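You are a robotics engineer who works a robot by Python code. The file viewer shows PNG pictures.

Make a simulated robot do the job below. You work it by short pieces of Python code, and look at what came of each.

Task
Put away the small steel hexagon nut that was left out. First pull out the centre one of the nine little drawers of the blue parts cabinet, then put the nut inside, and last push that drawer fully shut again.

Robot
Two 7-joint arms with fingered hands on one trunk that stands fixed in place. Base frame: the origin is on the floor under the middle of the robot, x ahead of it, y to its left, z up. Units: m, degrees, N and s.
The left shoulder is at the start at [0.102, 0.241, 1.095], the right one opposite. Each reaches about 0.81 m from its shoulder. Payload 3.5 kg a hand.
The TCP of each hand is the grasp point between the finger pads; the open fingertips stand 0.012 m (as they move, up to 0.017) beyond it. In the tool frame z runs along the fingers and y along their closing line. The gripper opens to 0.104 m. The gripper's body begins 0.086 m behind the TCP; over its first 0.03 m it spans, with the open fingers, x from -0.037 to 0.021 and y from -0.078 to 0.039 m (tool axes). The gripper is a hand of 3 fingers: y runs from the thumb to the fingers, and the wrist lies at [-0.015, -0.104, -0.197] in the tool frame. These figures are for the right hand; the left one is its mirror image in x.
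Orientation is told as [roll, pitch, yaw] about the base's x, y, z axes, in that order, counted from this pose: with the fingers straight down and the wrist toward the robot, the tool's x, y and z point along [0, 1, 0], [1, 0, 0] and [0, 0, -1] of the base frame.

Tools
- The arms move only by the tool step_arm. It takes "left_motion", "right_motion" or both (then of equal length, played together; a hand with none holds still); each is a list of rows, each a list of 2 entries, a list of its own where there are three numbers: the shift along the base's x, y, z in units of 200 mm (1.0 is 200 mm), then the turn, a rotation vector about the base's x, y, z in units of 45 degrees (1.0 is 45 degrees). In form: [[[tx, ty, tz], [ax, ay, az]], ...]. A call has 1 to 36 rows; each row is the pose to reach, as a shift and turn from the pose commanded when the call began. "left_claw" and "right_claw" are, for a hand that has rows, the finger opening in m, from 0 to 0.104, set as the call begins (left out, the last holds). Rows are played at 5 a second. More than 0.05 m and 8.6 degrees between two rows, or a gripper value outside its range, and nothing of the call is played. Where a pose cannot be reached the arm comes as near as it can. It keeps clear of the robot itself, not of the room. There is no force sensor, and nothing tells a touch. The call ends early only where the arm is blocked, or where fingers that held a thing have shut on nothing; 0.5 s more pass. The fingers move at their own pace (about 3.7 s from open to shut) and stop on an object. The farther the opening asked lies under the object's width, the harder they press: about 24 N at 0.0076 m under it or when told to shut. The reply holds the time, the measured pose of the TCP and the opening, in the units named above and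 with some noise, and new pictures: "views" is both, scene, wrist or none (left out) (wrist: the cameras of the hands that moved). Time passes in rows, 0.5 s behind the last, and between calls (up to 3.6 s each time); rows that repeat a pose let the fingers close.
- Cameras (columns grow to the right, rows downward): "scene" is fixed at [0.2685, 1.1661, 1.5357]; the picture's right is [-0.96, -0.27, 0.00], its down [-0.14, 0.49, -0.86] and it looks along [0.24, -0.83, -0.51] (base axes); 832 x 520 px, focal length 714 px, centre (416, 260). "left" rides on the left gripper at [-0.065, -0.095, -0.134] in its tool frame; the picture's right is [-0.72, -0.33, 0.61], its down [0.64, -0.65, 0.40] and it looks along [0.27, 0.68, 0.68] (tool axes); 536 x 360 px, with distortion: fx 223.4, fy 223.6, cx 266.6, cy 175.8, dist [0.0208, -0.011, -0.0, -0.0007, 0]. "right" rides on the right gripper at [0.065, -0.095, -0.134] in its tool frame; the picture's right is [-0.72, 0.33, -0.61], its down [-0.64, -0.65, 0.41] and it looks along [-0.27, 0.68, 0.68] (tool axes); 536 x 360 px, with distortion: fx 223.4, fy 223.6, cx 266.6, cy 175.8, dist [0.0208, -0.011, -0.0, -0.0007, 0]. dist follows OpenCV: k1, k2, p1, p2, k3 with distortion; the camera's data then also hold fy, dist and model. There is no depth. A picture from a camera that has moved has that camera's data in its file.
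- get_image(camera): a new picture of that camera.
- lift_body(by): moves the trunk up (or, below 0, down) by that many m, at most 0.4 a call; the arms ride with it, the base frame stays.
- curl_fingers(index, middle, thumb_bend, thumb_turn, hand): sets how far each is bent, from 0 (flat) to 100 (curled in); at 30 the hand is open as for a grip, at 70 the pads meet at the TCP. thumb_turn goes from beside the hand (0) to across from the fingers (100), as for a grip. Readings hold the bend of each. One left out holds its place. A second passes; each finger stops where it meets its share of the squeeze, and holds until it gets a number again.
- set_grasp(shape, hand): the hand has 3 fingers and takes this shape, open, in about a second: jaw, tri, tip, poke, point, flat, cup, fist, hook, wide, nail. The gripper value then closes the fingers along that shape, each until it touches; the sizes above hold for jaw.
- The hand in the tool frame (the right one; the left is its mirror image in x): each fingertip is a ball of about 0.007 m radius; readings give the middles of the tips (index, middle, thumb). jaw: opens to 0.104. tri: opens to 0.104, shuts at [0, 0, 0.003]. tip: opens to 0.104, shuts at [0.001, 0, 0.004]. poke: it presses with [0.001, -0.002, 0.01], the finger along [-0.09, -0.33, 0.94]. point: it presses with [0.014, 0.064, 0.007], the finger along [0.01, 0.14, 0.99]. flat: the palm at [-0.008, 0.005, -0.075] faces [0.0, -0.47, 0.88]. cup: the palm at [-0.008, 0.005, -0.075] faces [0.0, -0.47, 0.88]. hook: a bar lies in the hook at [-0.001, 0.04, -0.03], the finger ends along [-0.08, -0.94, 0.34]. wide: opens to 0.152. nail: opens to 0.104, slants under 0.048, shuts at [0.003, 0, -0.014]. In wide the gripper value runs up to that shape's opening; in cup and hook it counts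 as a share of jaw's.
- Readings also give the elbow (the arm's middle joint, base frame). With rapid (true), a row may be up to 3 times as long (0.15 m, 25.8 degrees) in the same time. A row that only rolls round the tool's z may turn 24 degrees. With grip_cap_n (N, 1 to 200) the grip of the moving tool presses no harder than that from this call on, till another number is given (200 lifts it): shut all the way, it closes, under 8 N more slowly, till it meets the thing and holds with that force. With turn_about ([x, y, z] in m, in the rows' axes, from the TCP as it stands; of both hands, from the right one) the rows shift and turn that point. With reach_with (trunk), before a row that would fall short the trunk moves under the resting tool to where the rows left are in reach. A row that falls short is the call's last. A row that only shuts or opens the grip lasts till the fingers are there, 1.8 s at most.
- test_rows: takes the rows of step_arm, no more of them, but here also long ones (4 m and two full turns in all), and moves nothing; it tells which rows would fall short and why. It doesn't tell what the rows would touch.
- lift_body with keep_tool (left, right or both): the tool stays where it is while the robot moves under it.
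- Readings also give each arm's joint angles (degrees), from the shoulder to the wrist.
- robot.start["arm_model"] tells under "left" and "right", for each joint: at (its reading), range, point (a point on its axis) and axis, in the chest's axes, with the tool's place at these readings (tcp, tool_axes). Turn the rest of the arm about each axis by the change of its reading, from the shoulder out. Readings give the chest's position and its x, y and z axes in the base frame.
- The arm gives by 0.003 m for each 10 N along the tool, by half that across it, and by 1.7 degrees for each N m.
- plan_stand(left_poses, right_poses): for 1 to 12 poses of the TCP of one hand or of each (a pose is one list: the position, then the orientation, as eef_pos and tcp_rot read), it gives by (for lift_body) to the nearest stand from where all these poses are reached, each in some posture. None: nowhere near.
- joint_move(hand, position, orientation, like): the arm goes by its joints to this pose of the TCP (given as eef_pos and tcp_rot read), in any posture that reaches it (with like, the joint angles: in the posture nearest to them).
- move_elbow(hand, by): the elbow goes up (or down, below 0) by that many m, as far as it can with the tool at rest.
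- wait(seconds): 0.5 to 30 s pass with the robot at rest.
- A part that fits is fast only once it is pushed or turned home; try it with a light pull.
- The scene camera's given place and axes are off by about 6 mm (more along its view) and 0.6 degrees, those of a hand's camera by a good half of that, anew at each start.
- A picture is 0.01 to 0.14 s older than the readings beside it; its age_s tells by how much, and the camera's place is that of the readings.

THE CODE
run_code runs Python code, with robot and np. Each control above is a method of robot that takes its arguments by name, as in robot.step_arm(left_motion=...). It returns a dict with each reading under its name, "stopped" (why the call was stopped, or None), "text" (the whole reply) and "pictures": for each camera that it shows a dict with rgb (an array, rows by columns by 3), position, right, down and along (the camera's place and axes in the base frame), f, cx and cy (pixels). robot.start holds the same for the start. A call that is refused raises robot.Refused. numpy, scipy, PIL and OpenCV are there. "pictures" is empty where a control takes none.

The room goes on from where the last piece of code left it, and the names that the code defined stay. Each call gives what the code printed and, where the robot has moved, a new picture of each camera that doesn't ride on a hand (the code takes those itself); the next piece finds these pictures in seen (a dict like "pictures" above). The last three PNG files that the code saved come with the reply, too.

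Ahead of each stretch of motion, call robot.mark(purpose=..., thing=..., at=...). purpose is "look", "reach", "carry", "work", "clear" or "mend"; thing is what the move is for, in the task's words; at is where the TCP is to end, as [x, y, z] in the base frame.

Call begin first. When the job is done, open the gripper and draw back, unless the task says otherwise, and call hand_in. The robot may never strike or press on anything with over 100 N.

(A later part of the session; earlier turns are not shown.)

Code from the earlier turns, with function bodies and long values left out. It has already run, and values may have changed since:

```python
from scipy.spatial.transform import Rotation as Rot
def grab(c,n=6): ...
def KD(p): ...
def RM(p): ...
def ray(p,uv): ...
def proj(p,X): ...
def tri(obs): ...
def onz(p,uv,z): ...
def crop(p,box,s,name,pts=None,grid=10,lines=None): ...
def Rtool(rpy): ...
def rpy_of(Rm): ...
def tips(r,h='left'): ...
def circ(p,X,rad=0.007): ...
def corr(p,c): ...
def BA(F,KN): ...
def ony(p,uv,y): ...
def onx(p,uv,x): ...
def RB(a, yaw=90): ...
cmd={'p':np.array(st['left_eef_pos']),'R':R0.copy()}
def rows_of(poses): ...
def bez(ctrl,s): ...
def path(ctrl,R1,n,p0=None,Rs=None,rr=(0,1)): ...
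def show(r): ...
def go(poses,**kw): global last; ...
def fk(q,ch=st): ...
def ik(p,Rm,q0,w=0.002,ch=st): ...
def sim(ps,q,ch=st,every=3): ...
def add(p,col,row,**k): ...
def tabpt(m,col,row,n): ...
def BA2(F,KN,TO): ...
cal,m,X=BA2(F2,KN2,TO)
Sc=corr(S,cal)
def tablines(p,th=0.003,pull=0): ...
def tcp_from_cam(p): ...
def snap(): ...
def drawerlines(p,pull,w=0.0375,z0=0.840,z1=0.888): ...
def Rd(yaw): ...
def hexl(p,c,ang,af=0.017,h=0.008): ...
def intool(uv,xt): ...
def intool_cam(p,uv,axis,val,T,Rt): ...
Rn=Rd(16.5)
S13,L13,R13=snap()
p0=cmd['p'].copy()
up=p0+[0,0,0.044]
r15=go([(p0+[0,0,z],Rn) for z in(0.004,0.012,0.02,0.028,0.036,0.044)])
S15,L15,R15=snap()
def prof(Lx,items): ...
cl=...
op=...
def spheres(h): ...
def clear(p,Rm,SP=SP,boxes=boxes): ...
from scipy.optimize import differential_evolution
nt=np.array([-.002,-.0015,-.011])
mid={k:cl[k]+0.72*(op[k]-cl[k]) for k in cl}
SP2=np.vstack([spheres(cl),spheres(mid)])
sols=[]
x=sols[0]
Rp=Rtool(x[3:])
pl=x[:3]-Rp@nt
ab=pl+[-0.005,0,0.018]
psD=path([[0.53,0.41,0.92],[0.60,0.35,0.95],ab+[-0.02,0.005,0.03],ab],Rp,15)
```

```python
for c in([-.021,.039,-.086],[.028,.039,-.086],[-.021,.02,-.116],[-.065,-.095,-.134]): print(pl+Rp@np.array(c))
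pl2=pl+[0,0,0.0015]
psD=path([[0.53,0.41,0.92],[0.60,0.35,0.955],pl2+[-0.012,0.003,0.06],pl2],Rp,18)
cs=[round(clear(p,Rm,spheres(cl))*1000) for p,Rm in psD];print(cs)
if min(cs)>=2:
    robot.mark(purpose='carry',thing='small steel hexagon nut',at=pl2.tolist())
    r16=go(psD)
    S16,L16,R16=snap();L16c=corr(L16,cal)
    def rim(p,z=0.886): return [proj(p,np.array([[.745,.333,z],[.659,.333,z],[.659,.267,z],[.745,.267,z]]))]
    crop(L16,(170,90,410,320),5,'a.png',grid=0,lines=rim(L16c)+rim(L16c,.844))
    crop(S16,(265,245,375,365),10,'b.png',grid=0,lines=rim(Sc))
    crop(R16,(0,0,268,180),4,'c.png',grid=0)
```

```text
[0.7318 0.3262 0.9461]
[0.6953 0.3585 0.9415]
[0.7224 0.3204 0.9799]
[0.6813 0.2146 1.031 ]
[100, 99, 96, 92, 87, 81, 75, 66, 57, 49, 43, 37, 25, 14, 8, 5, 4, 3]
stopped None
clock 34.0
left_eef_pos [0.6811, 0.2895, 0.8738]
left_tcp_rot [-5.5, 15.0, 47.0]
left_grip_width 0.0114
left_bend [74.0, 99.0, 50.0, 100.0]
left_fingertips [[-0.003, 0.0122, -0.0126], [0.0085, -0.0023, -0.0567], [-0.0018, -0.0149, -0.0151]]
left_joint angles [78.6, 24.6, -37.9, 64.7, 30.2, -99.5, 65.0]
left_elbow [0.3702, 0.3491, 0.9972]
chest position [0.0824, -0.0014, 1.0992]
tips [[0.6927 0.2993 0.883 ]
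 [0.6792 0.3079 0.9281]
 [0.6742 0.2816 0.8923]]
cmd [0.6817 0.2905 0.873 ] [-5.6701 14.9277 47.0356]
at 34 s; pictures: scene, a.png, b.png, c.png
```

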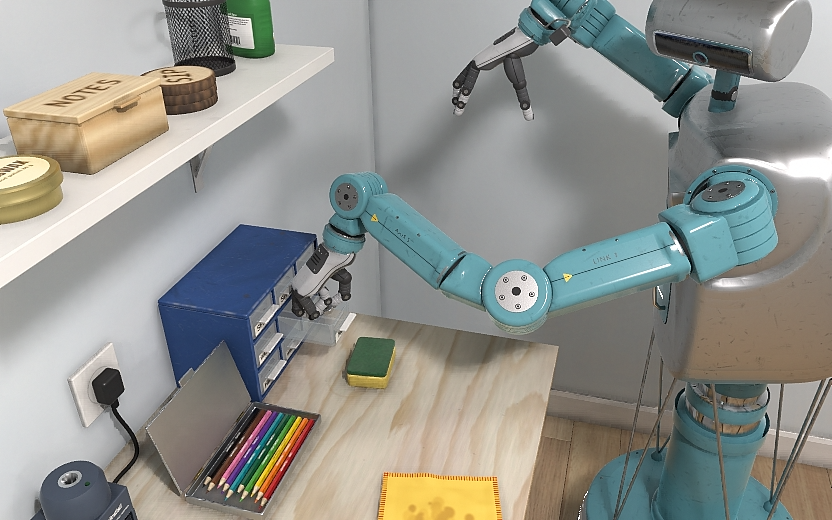

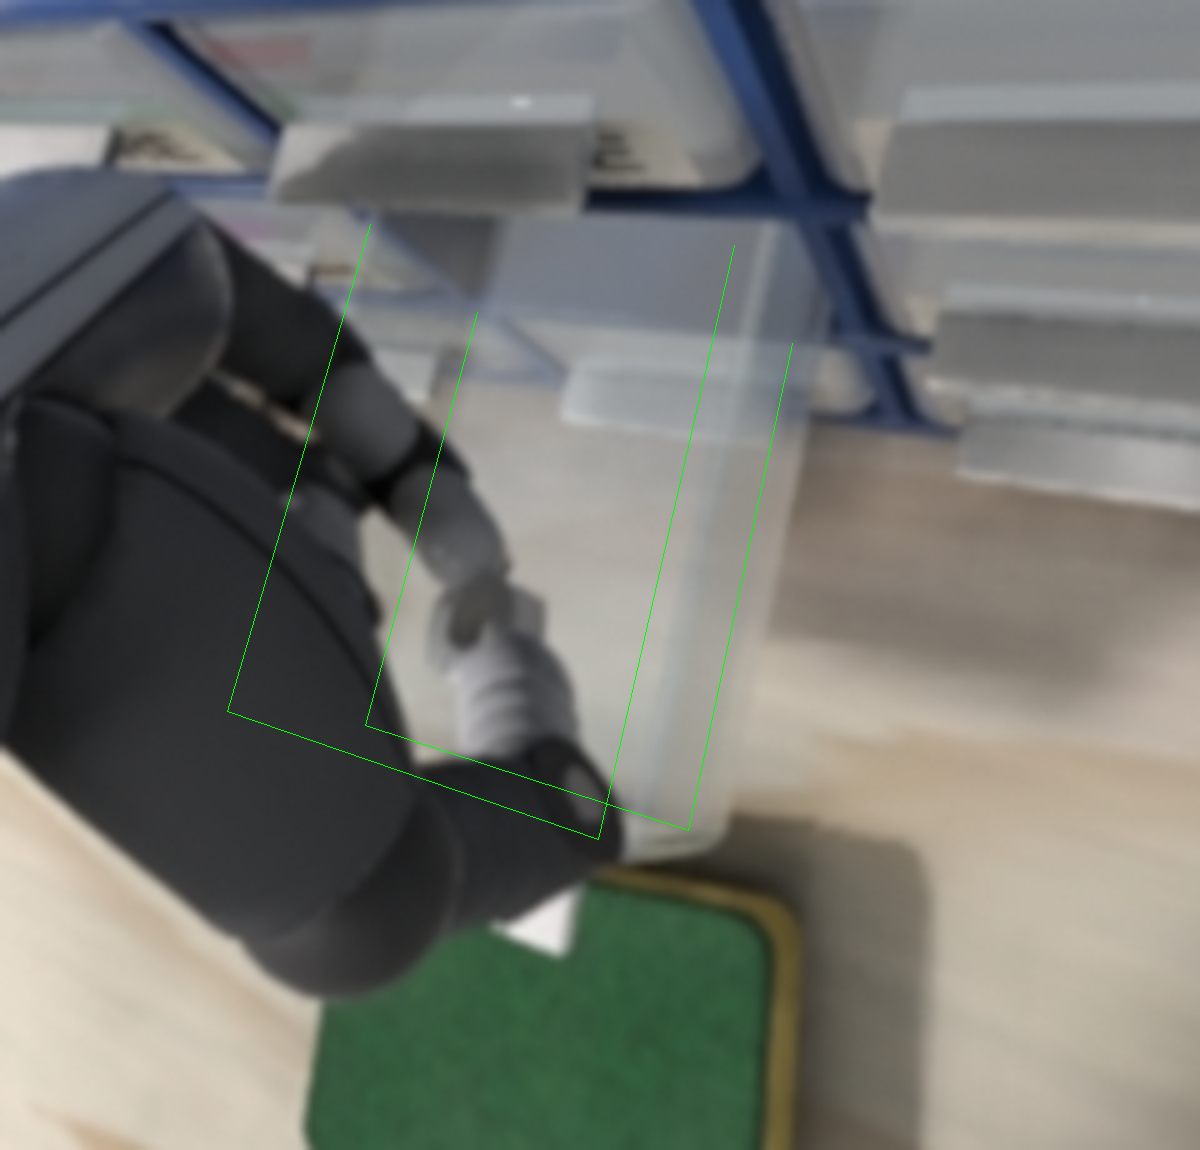

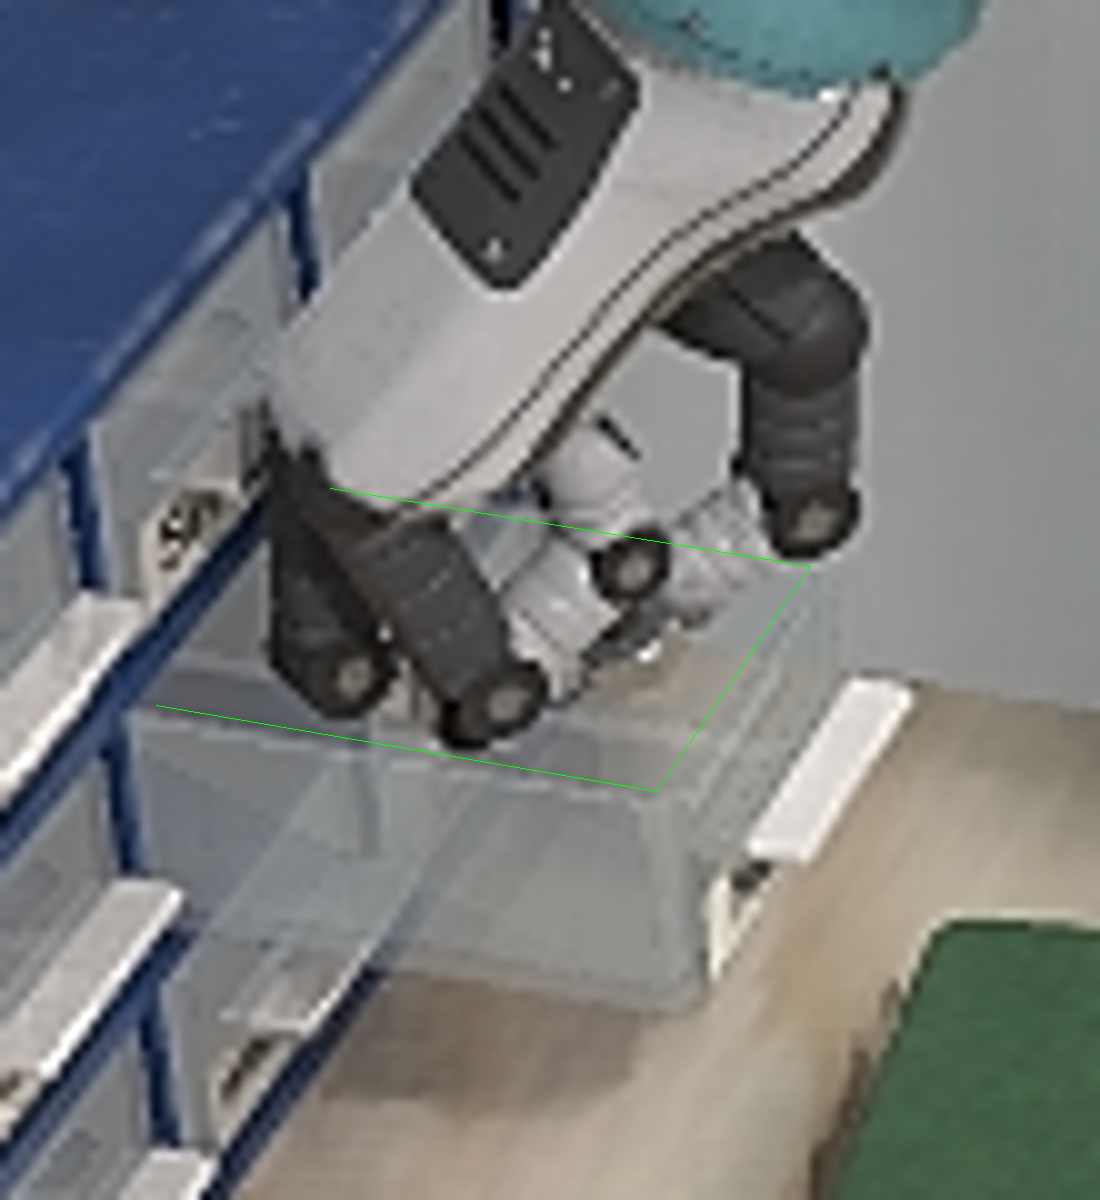

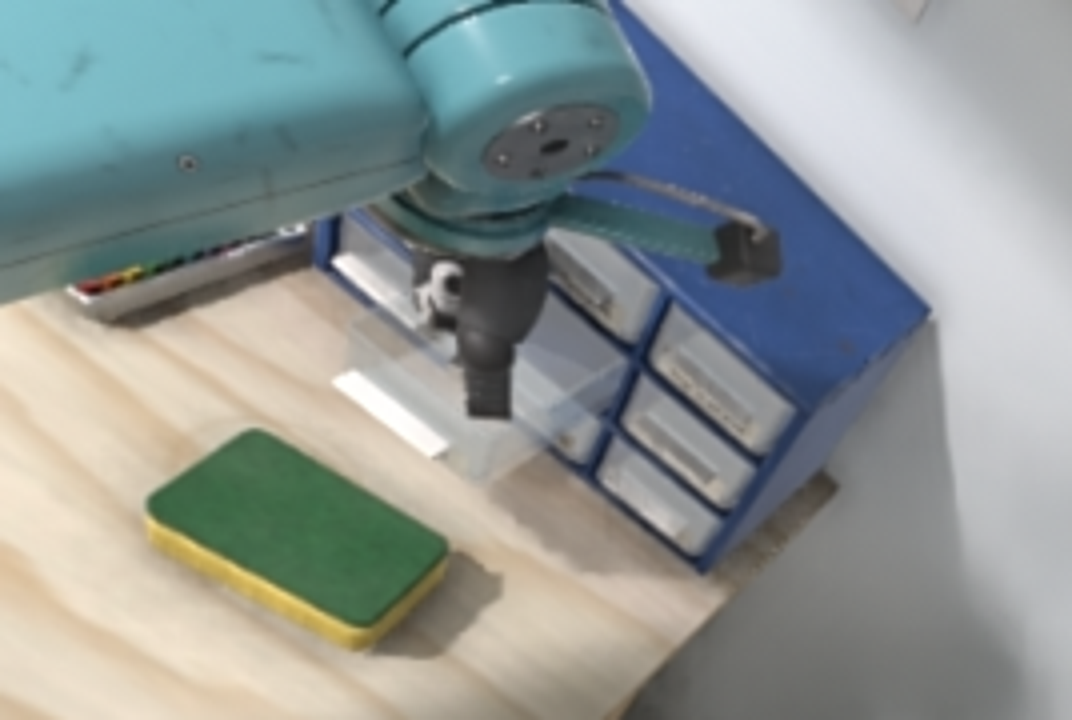

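```python
rel=cmd['p']+[0,0,-0.0025]
robot.mark(purpose='carry',thing='small steel hexagon nut',at=rel.tolist())
r17=go([(rel,Rp)]*2,left_claw=0.023)
S17,L17,R17=snap();L17c=corr(L17,cal)
crop(L17,(170,90,410,320),5,'a.png',grid=0)
crop(S17,(265,245,375,365),10,'b.png',grid=10)
```

```text
stopped None
clock 34.9
left_eef_pos [0.6803, 0.2905, 0.8716]
left_tcp_rot [-5.6, 14.9, 47.0]
left_grip_width 0.0196
left_bend [72.0, 99.0, 50.0, 100.0]
left_fingertips [[-0.0029, 0.0171, -0.0131], [0.0085, -0.0023, -0.0567], [-0.0017, -0.0188, -0.0141]]
left_joint angles [78.2, 24.7, -37.9, 65.0, 30.1, -99.2, 65.1]
left_elbow [0.364, 0.3528, 0.9967]
chest position [0.0823, -0.0013, 1.0992]
tips [[0.6951 0.304  0.8801]
 [0.6783 0.3089 0.9259]
 [0.6706 0.2797 0.8902]]
cmd [0.6817 0.2905 0.8705] [-5.6701 14.9277 47.0356]
at 35 s; pictures: scene, a.png, b.png
```

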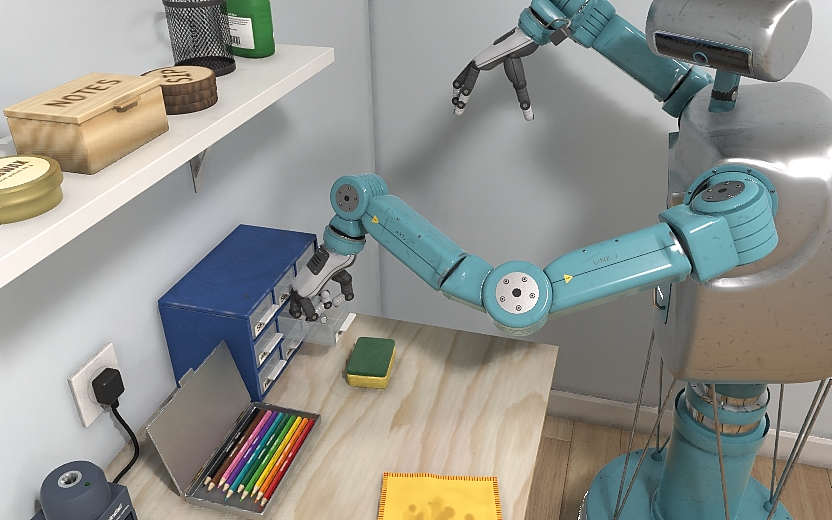

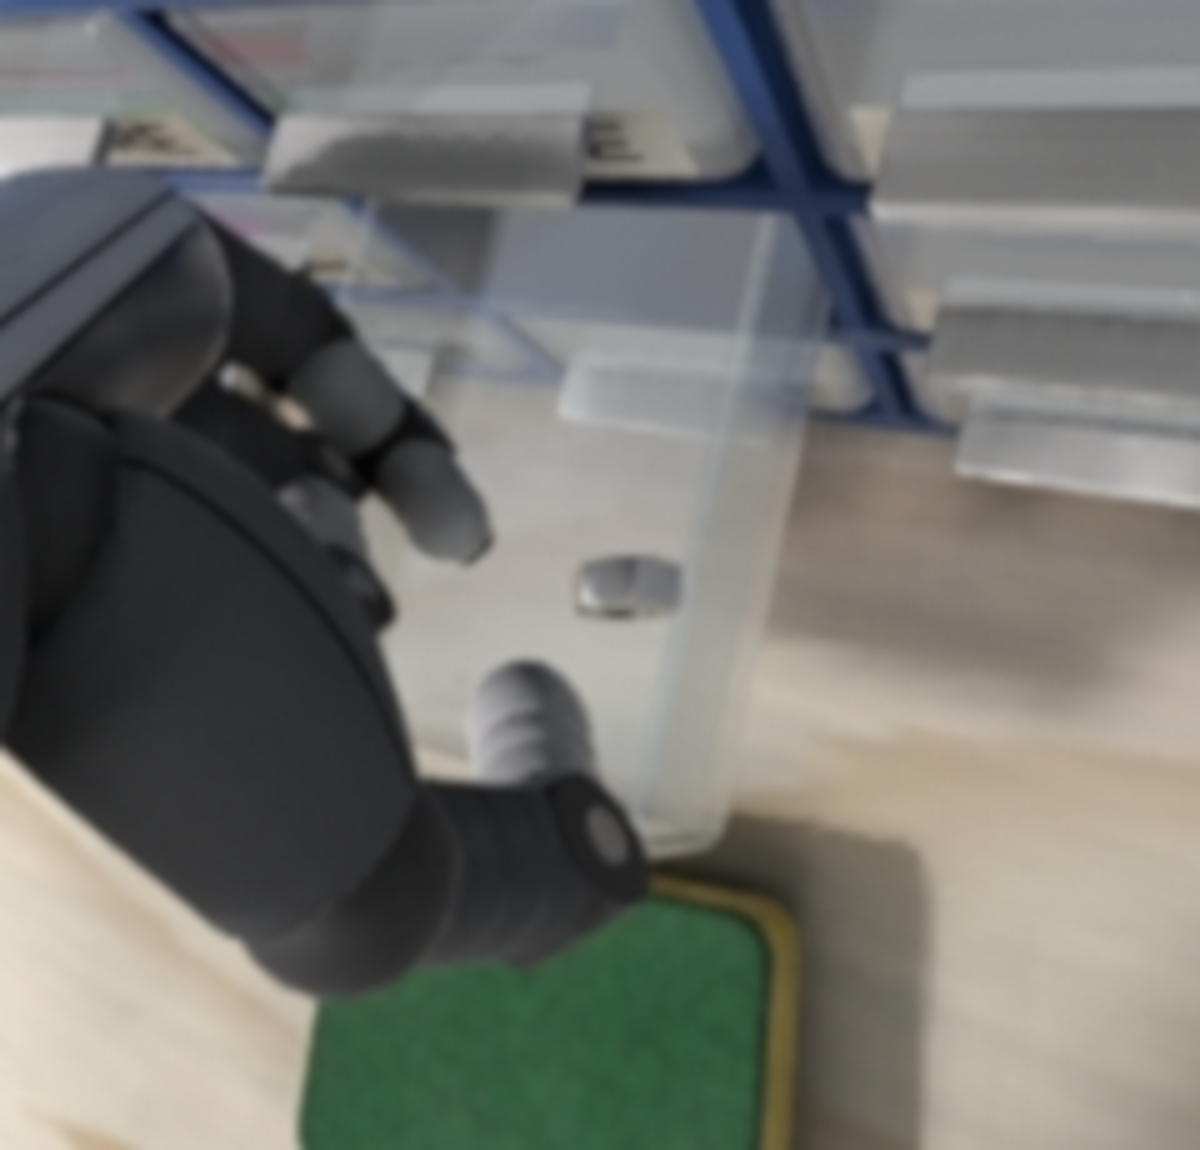

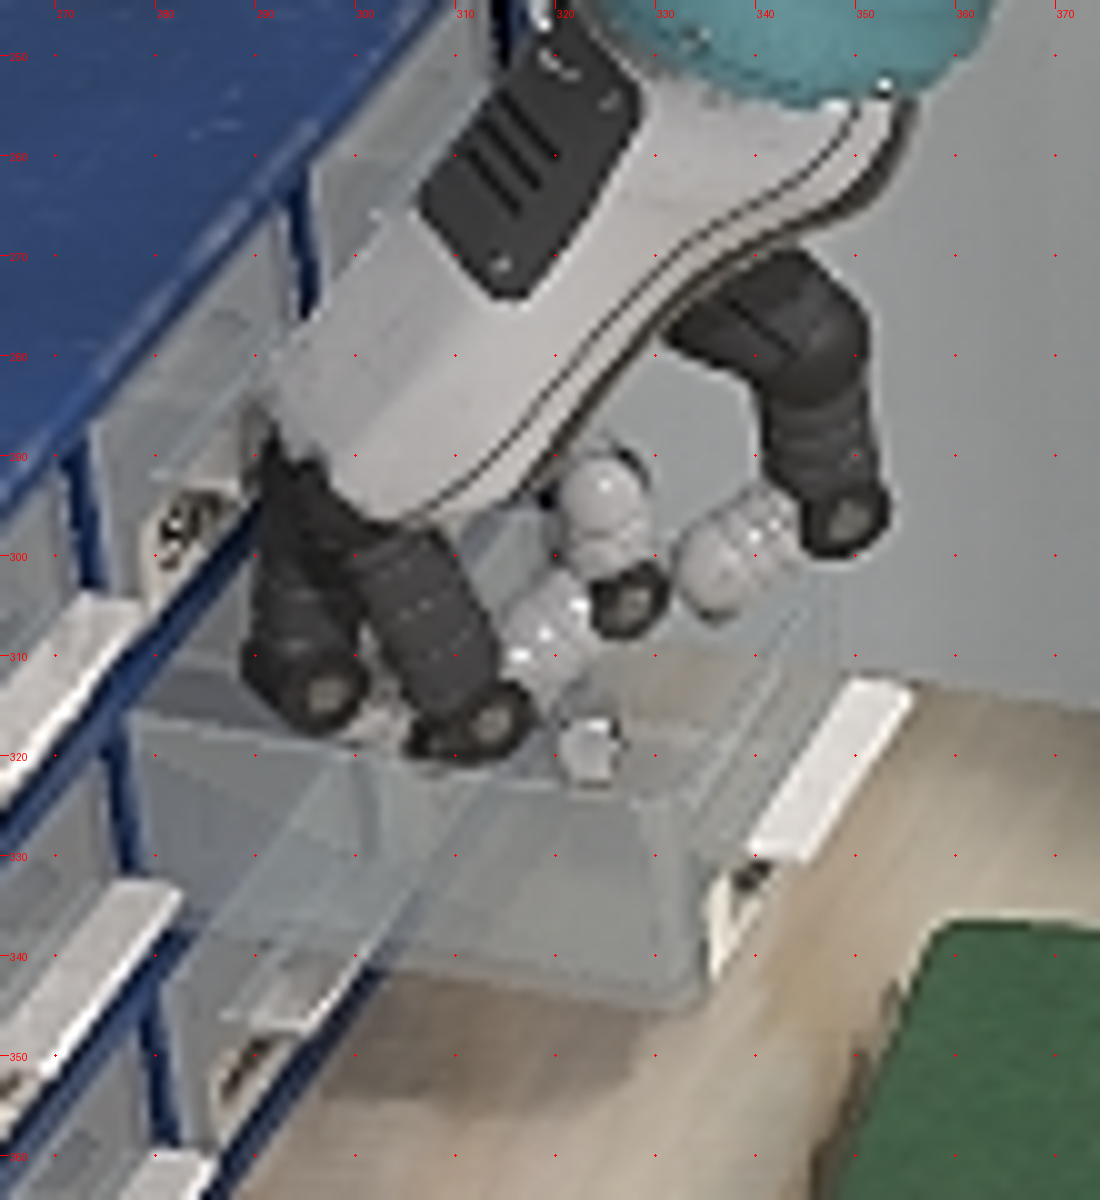

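```python
print('nut',tri([(L17c,(295.5,206.8)),(Sc,(323.3,319.3))]))
Rq=RB(42,58)
ball=np.array([-0.001,0.0,0.0035])
pp0=np.array([0.618,0.300,0.8805])-Rq@ball
psE=path([cmd['p']+[-0.008,0,0.055],[0.615,0.297,0.945],pp0],Rq,14,rr=(0.12,1))
print([round(clear(p,Rm,spheres(mid))*1000) for p,Rm in psE])
pe=np.array([0.736,0.300,0.8795])-Rq@ball
print(robot.test_rows(left_motion=rows_of(psE+[(pe,Rq)]))['text'])
_=sim(psE+path([pe],Rq,4,pp0,Rq),r17['left_joint angles'])
print([round(np.degrees(Rot.from_matrix(b[1]@a[1].T).magnitude()),1) for a,b in zip(psE,psE[1:])])
```

```text
nut (array([0.6948, 0.2828, 0.8534]), [array([0.1, 0.5]), array([-0.2, -0. ])])
[2, 3, 7, 15, 30, 36, 41, 43, 43, 42, 39, 36, 34, 32]
every row is in reach
left fingertips at the last pose, as now bent (base frame): [[0.73, 0.314, 0.9], [0.687, 0.303, 0.909], [0.716, 0.282, 0.885]]
0 [0.681 0.291 0.875] [ 79.  25. -38.  65.  30. -99.  65.] 0.0 elb [0.37 0.35 1.  ] wr [0.62 0.28 1.09]
3 [0.67  0.291 0.901] [  76.   28.  -36.   78.   29. -103.   71.] 0.0 elb [0.35 0.37 0.99] wr [0.59 0.27 1.11]
6 [0.645 0.294 0.921] [  65.   35.  -35.  102.   19. -102.   85.] 0.0 elb [0.32 0.4  0.96] wr [0.51 0.25 1.09]
9 [0.622 0.298 0.912] [ 53.  40. -37. 117.   1. -97.  99.] 0.0 elb [0.27 0.42 0.92] wr [0.45 0.23 1.04]
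12 [0.615 0.3   0.887] [ 45.  41. -42. 119. -16. -92. 111.] 0.0 elb [0.25 0.42 0.9 ] wr [0.42 0.22 0.97]
15 [0.674 0.301 0.882] [ 51.  36. -44. 104. -18. -84. 112.] 0.0 elb [0.27 0.4  0.9 ] wr [0.48 0.22 0.96]
17 [0.733 0.301 0.881] [ 58.  29. -45.  88. -18. -75. 112.] 0.0 elb [0.31 0.37 0.92] wr [0.54 0.22 0.96]
[np.float64(0.0), np.float64(1.4), np.float64(4.9), np.float64(5.5), np.float64(6.0), np.float64(6.2), np.float64(6.2), np.float64(6.0), np.float64(5.5), np.float64(4.9), np.float64(4.1), np.float64(3.1), np.float64(1.8)]
at 35 s; pictures: scene
```

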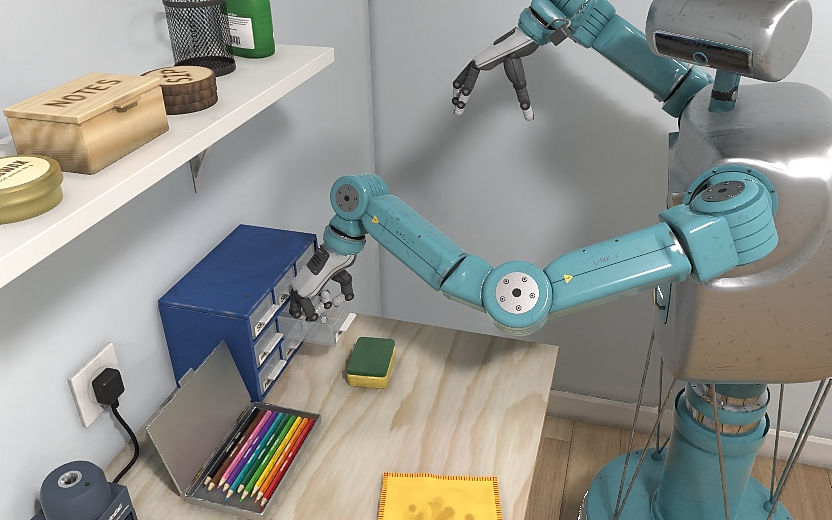

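```python
robot.mark(purpose='reach',thing='centre drawer of the blue parts cabinet',at=pp0.tolist())
r18=go(psE)
r19=robot.set_grasp(shape='poke',hand='left');show(r19)
S19,L19,R19=snap();L19c=corr(L19,cal)
crop(L19,(170,90,410,320),5,'a.png',grid=0,lines=tablines(L19c,pull=0.092)+[circ(L19c,tips(r19)[0])])
crop(S19,(265,265,415,365),8,'b.png',grid=10,lines=[circ(Sc,x) for x in tips(r19)])
```

```text
stopped None
clock 38.3
left_eef_pos [0.6138, 0.3, 0.8815]
left_tcp_rot [-43.0, -23.3, 67.3]
left_grip_width 0.0238
left_bend [72.0, 93.0, 50.0, 100.0]
left_fingertips [[-0.0017, 0.0191, -0.0144], [0.0089, -0.0035, -0.047], [-0.0033, -0.0196, -0.015]]
left_joint angles [45.1, 41.9, -45.2, 118.2, -18.8, -91.7, 114.9]
left_elbow [0.2453, 0.4283, 0.9049]
chest position [0.0819, 0.0005, 1.0996]
tips [[0.6109 0.3152 0.8998]
 [0.5727 0.3016 0.9061]
 [0.5976 0.2816 0.8859]]
cmd [0.6148 0.3005 0.8822] [-43.2848 -23.1916  67.3093]
stopped None
clock 39.9
left_eef_pos [0.6137, 0.2998, 0.8817]
left_tcp_rot [-43.0, -23.3, 67.3]
left_grip_width 0.0001
left_bend [67.0, 91.0, 100.0, 92.0]
left_fingertips [[-0.0026, 0.0055, 0.0047], [0.0087, -0.0035, -0.0442], [-0.0119, 0.0013, -0.0377]]
left_joint angles [45.1, 41.9, -45.2, 118.3, -18.8, -91.7, 114.9]
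left_elbow [0.2453, 0.4283, 0.9049]
chest position [0.0818, 0.0004, 1.0996]
tips [[0.6206 0.3031 0.8823]
 [0.5748 0.3013 0.9046]
 [0.593  0.2944 0.915 ]]
at 40 s; pictures: scene, a.png, b.png
```

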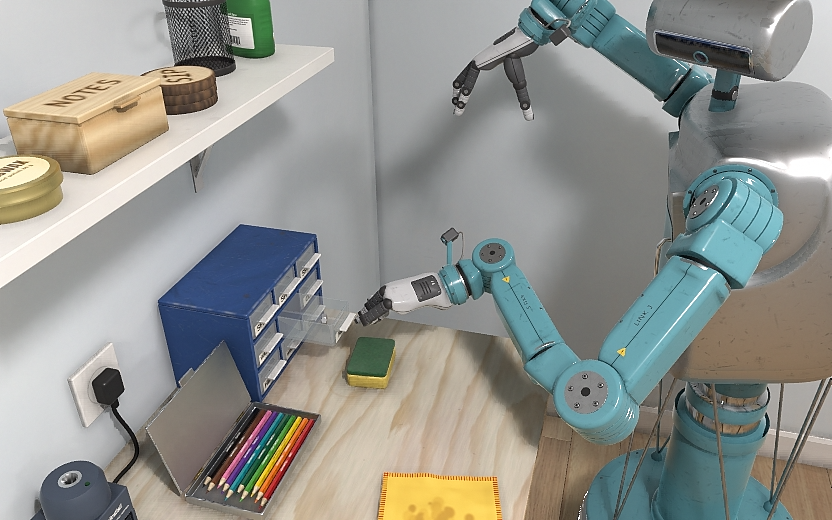

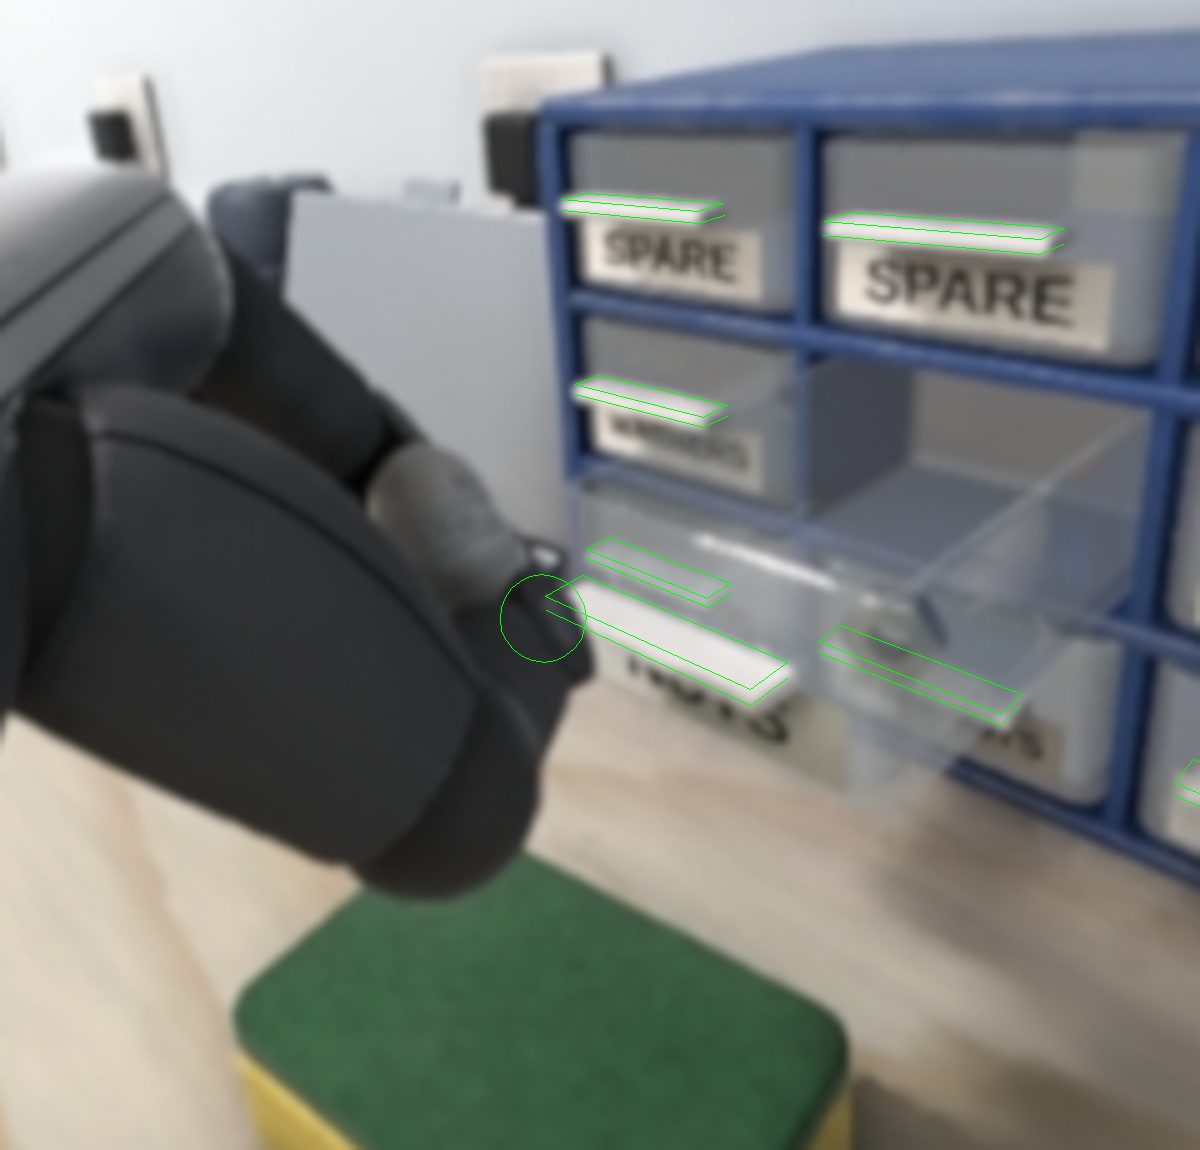

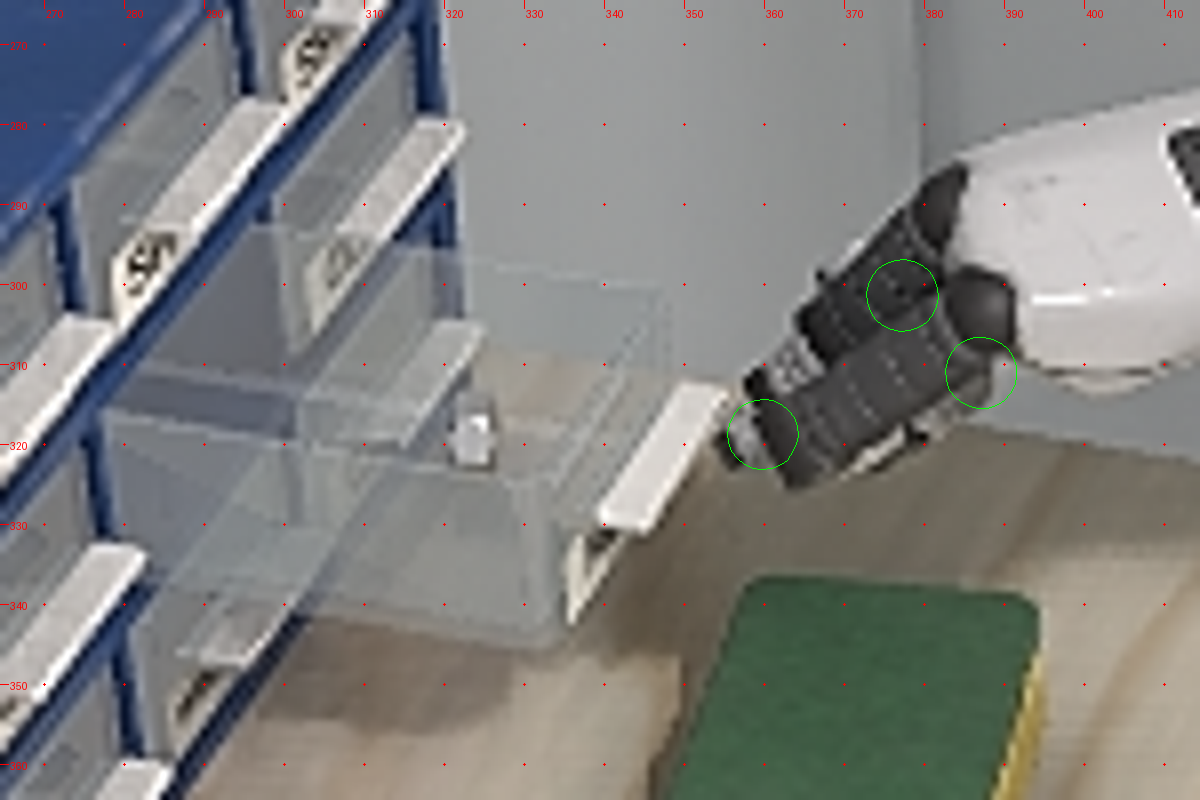

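```python
p0=cmd['p'].copy();pe=np.array([0.7275,0.2975,0.8793])
xs=[q[0][0] for q in path([pe],Rq,15)]
psF=[(np.r_[x_,p0[1:]+(pe[1:]-p0[1:])*min(1,(x_-p0[0])/0.012)],Rq) for x_ in xs]
robot.mark(purpose='work',thing='centre drawer of the blue parts cabinet',at=pe.tolist())
r20=go(psF)
S20,L20,R20=snap();L20c=corr(L20,cal)
crop(L20,(170,80,450,320),4,'a.png',grid=0,lines=tablines(L20c))
crop(S20,(245,255,345,365),10,'b.png',grid=0,lines=tablines(Sc))
crop(R20,(65,0,245,155),7,'c.png',grid=0,lines=tablines(corr(R20,cal)))
```

```text
stopped None
clock 43.4
left_eef_pos [0.7269, 0.298, 0.879]
left_tcp_rot [-43.0, -23.3, 67.2]
left_grip_width 0.0001
left_bend [71.0, 93.0, 100.0, 100.0]
left_fingertips [[-0.0028, 0.0003, 0.003], [0.0084, -0.0029, -0.0469], [-0.0056, -0.0036, -0.0416]]
left_joint angles [58.5, 30.4, -46.8, 89.1, -17.3, -77.1, 113.2]
left_elbow [0.3077, 0.3773, 0.9158]
chest position [0.0833, 0.0004, 1.0983]
tips [[0.7308 0.2968 0.8789]
 [0.6863 0.2999 0.9041]
 [0.698  0.2919 0.909 ]]
cmd [0.7275 0.2975 0.8793] [-43.2848 -23.1916  67.3093]
at 43 s; pictures: scene, a.png, b.png, c.png
```

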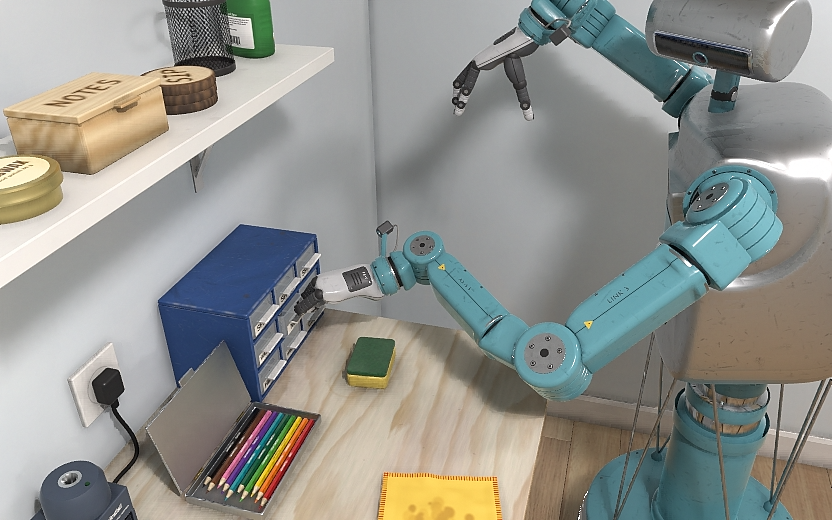

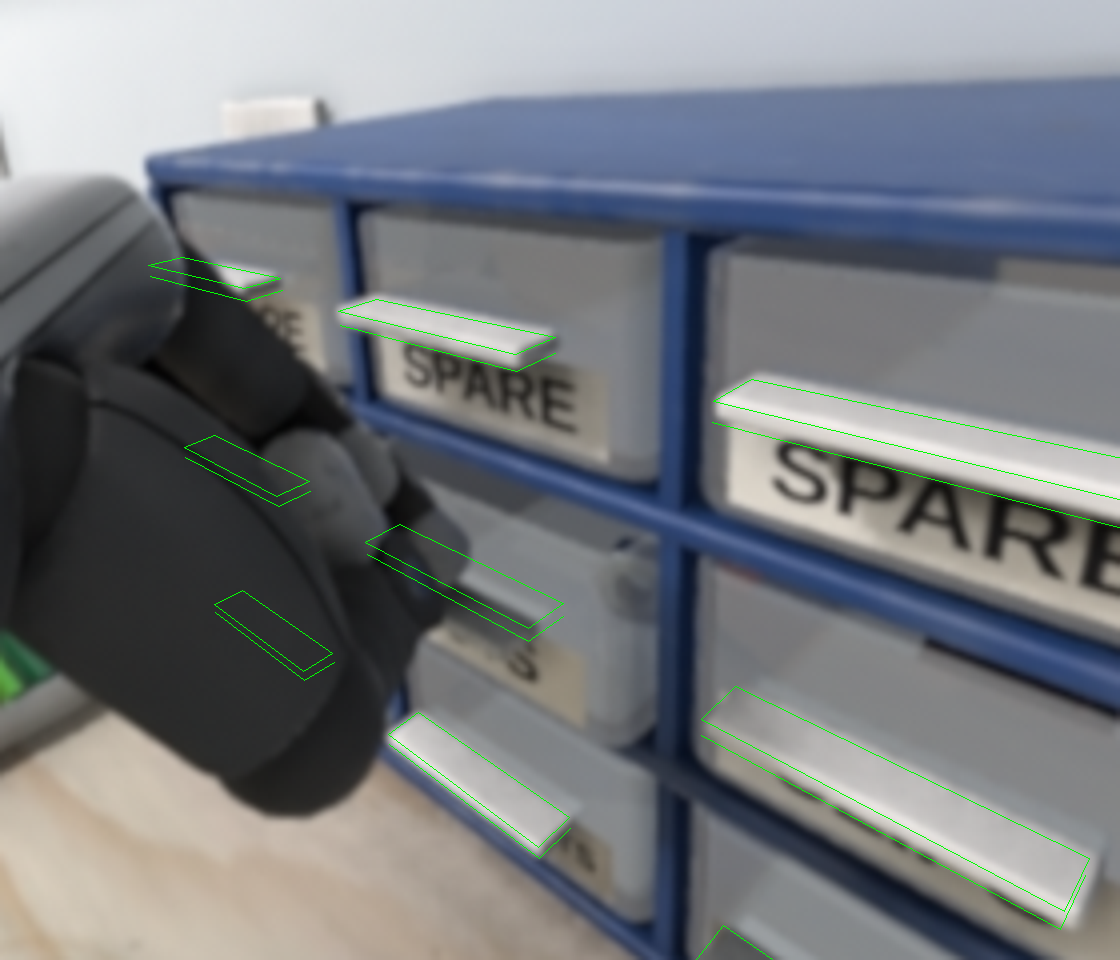

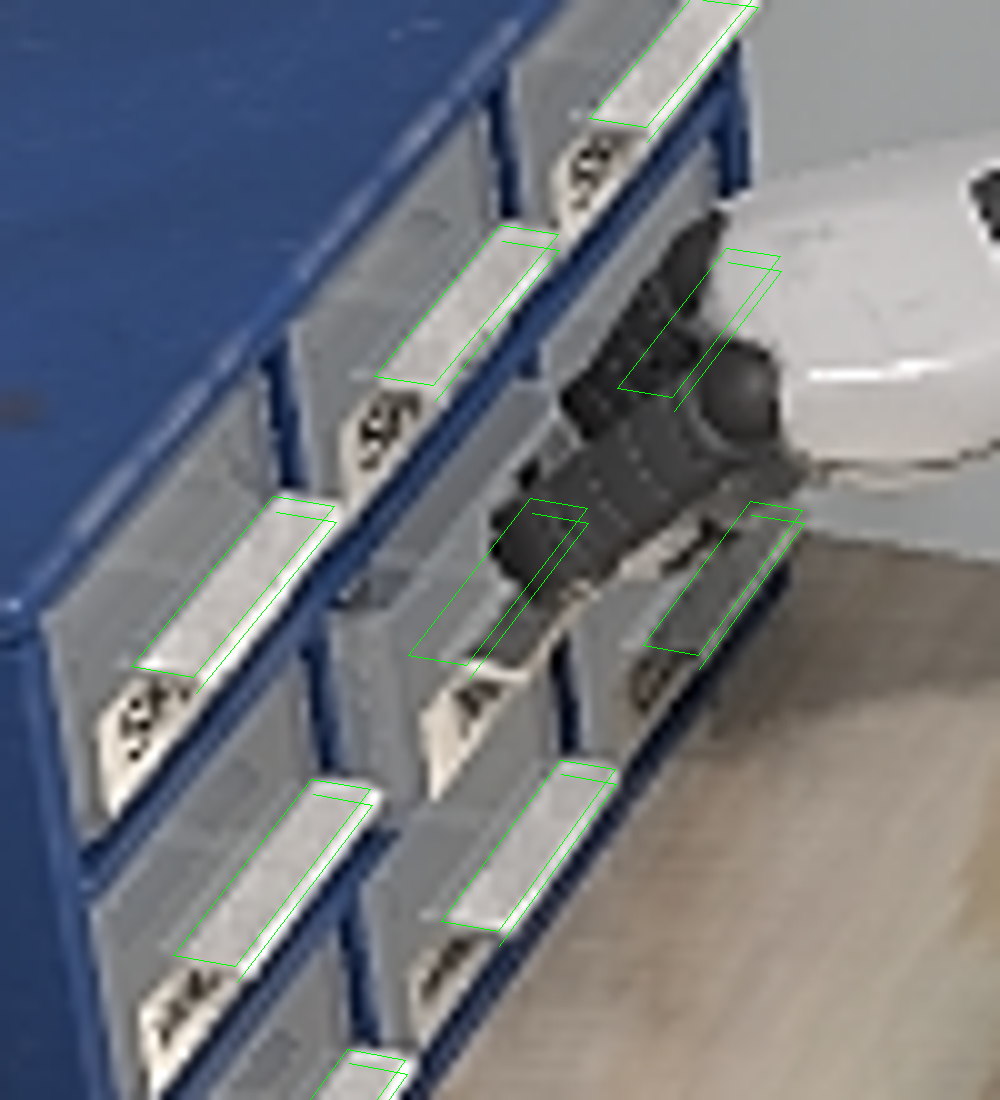

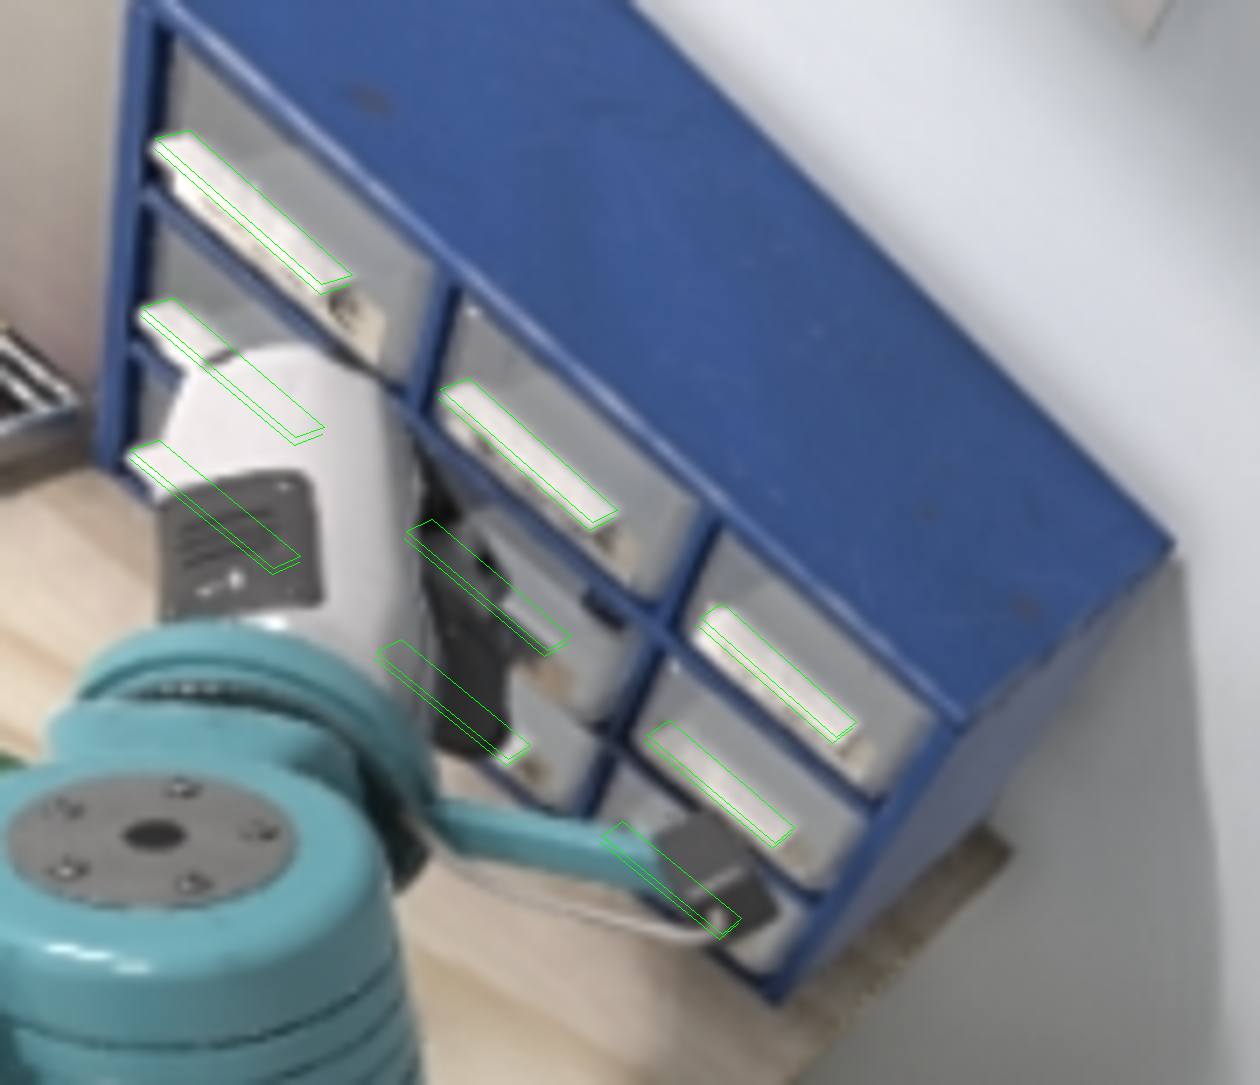

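```python
crop(L20,(250,180,350,280),11,'a.png',grid=10,lines=[circ(L20c,tips(r20)[0])])
crop(S20,(270,285,330,345),18,'b.png',grid=5,lines=[circ(Sc,tips(r20)[0])])
T=np.array(r20['left_eef_pos']);Rt=Rtool(r20['left_tcp_rot'])
print('midPIP',T+Rt@[0.011,0.03,-0.031],'idxPIP',T+Rt@[-0.009,0.017,-0.036],'idxMCP',T+Rt@[-0.013,0.023,-0.085])
print('tab OL',ony(Sc,(297,321.8),.3236),'IL',ony(Sc,(291.3,320.8),.3236))
print('label corner now/start',ony(Sc,(288,334.5),.33),ony(Sc,(282.5,333.5),.33))
crop(S19,(315,290,365,350),18,'c.png',grid=5)
```

```text
midPIP [0.7083 0.3292 0.9048] idxPIP [0.7114 0.3075 0.9155] idxMCP [0.6795 0.3104 0.9533]
tab OL [0.7215 0.3236 0.871 ] IL [0.7316 0.3236 0.871 ]
label corner now/start [0.737  0.33   0.8471] [0.7468 0.33   0.8472]
at 43 s; pictures: a.png, b.png, c.png
```

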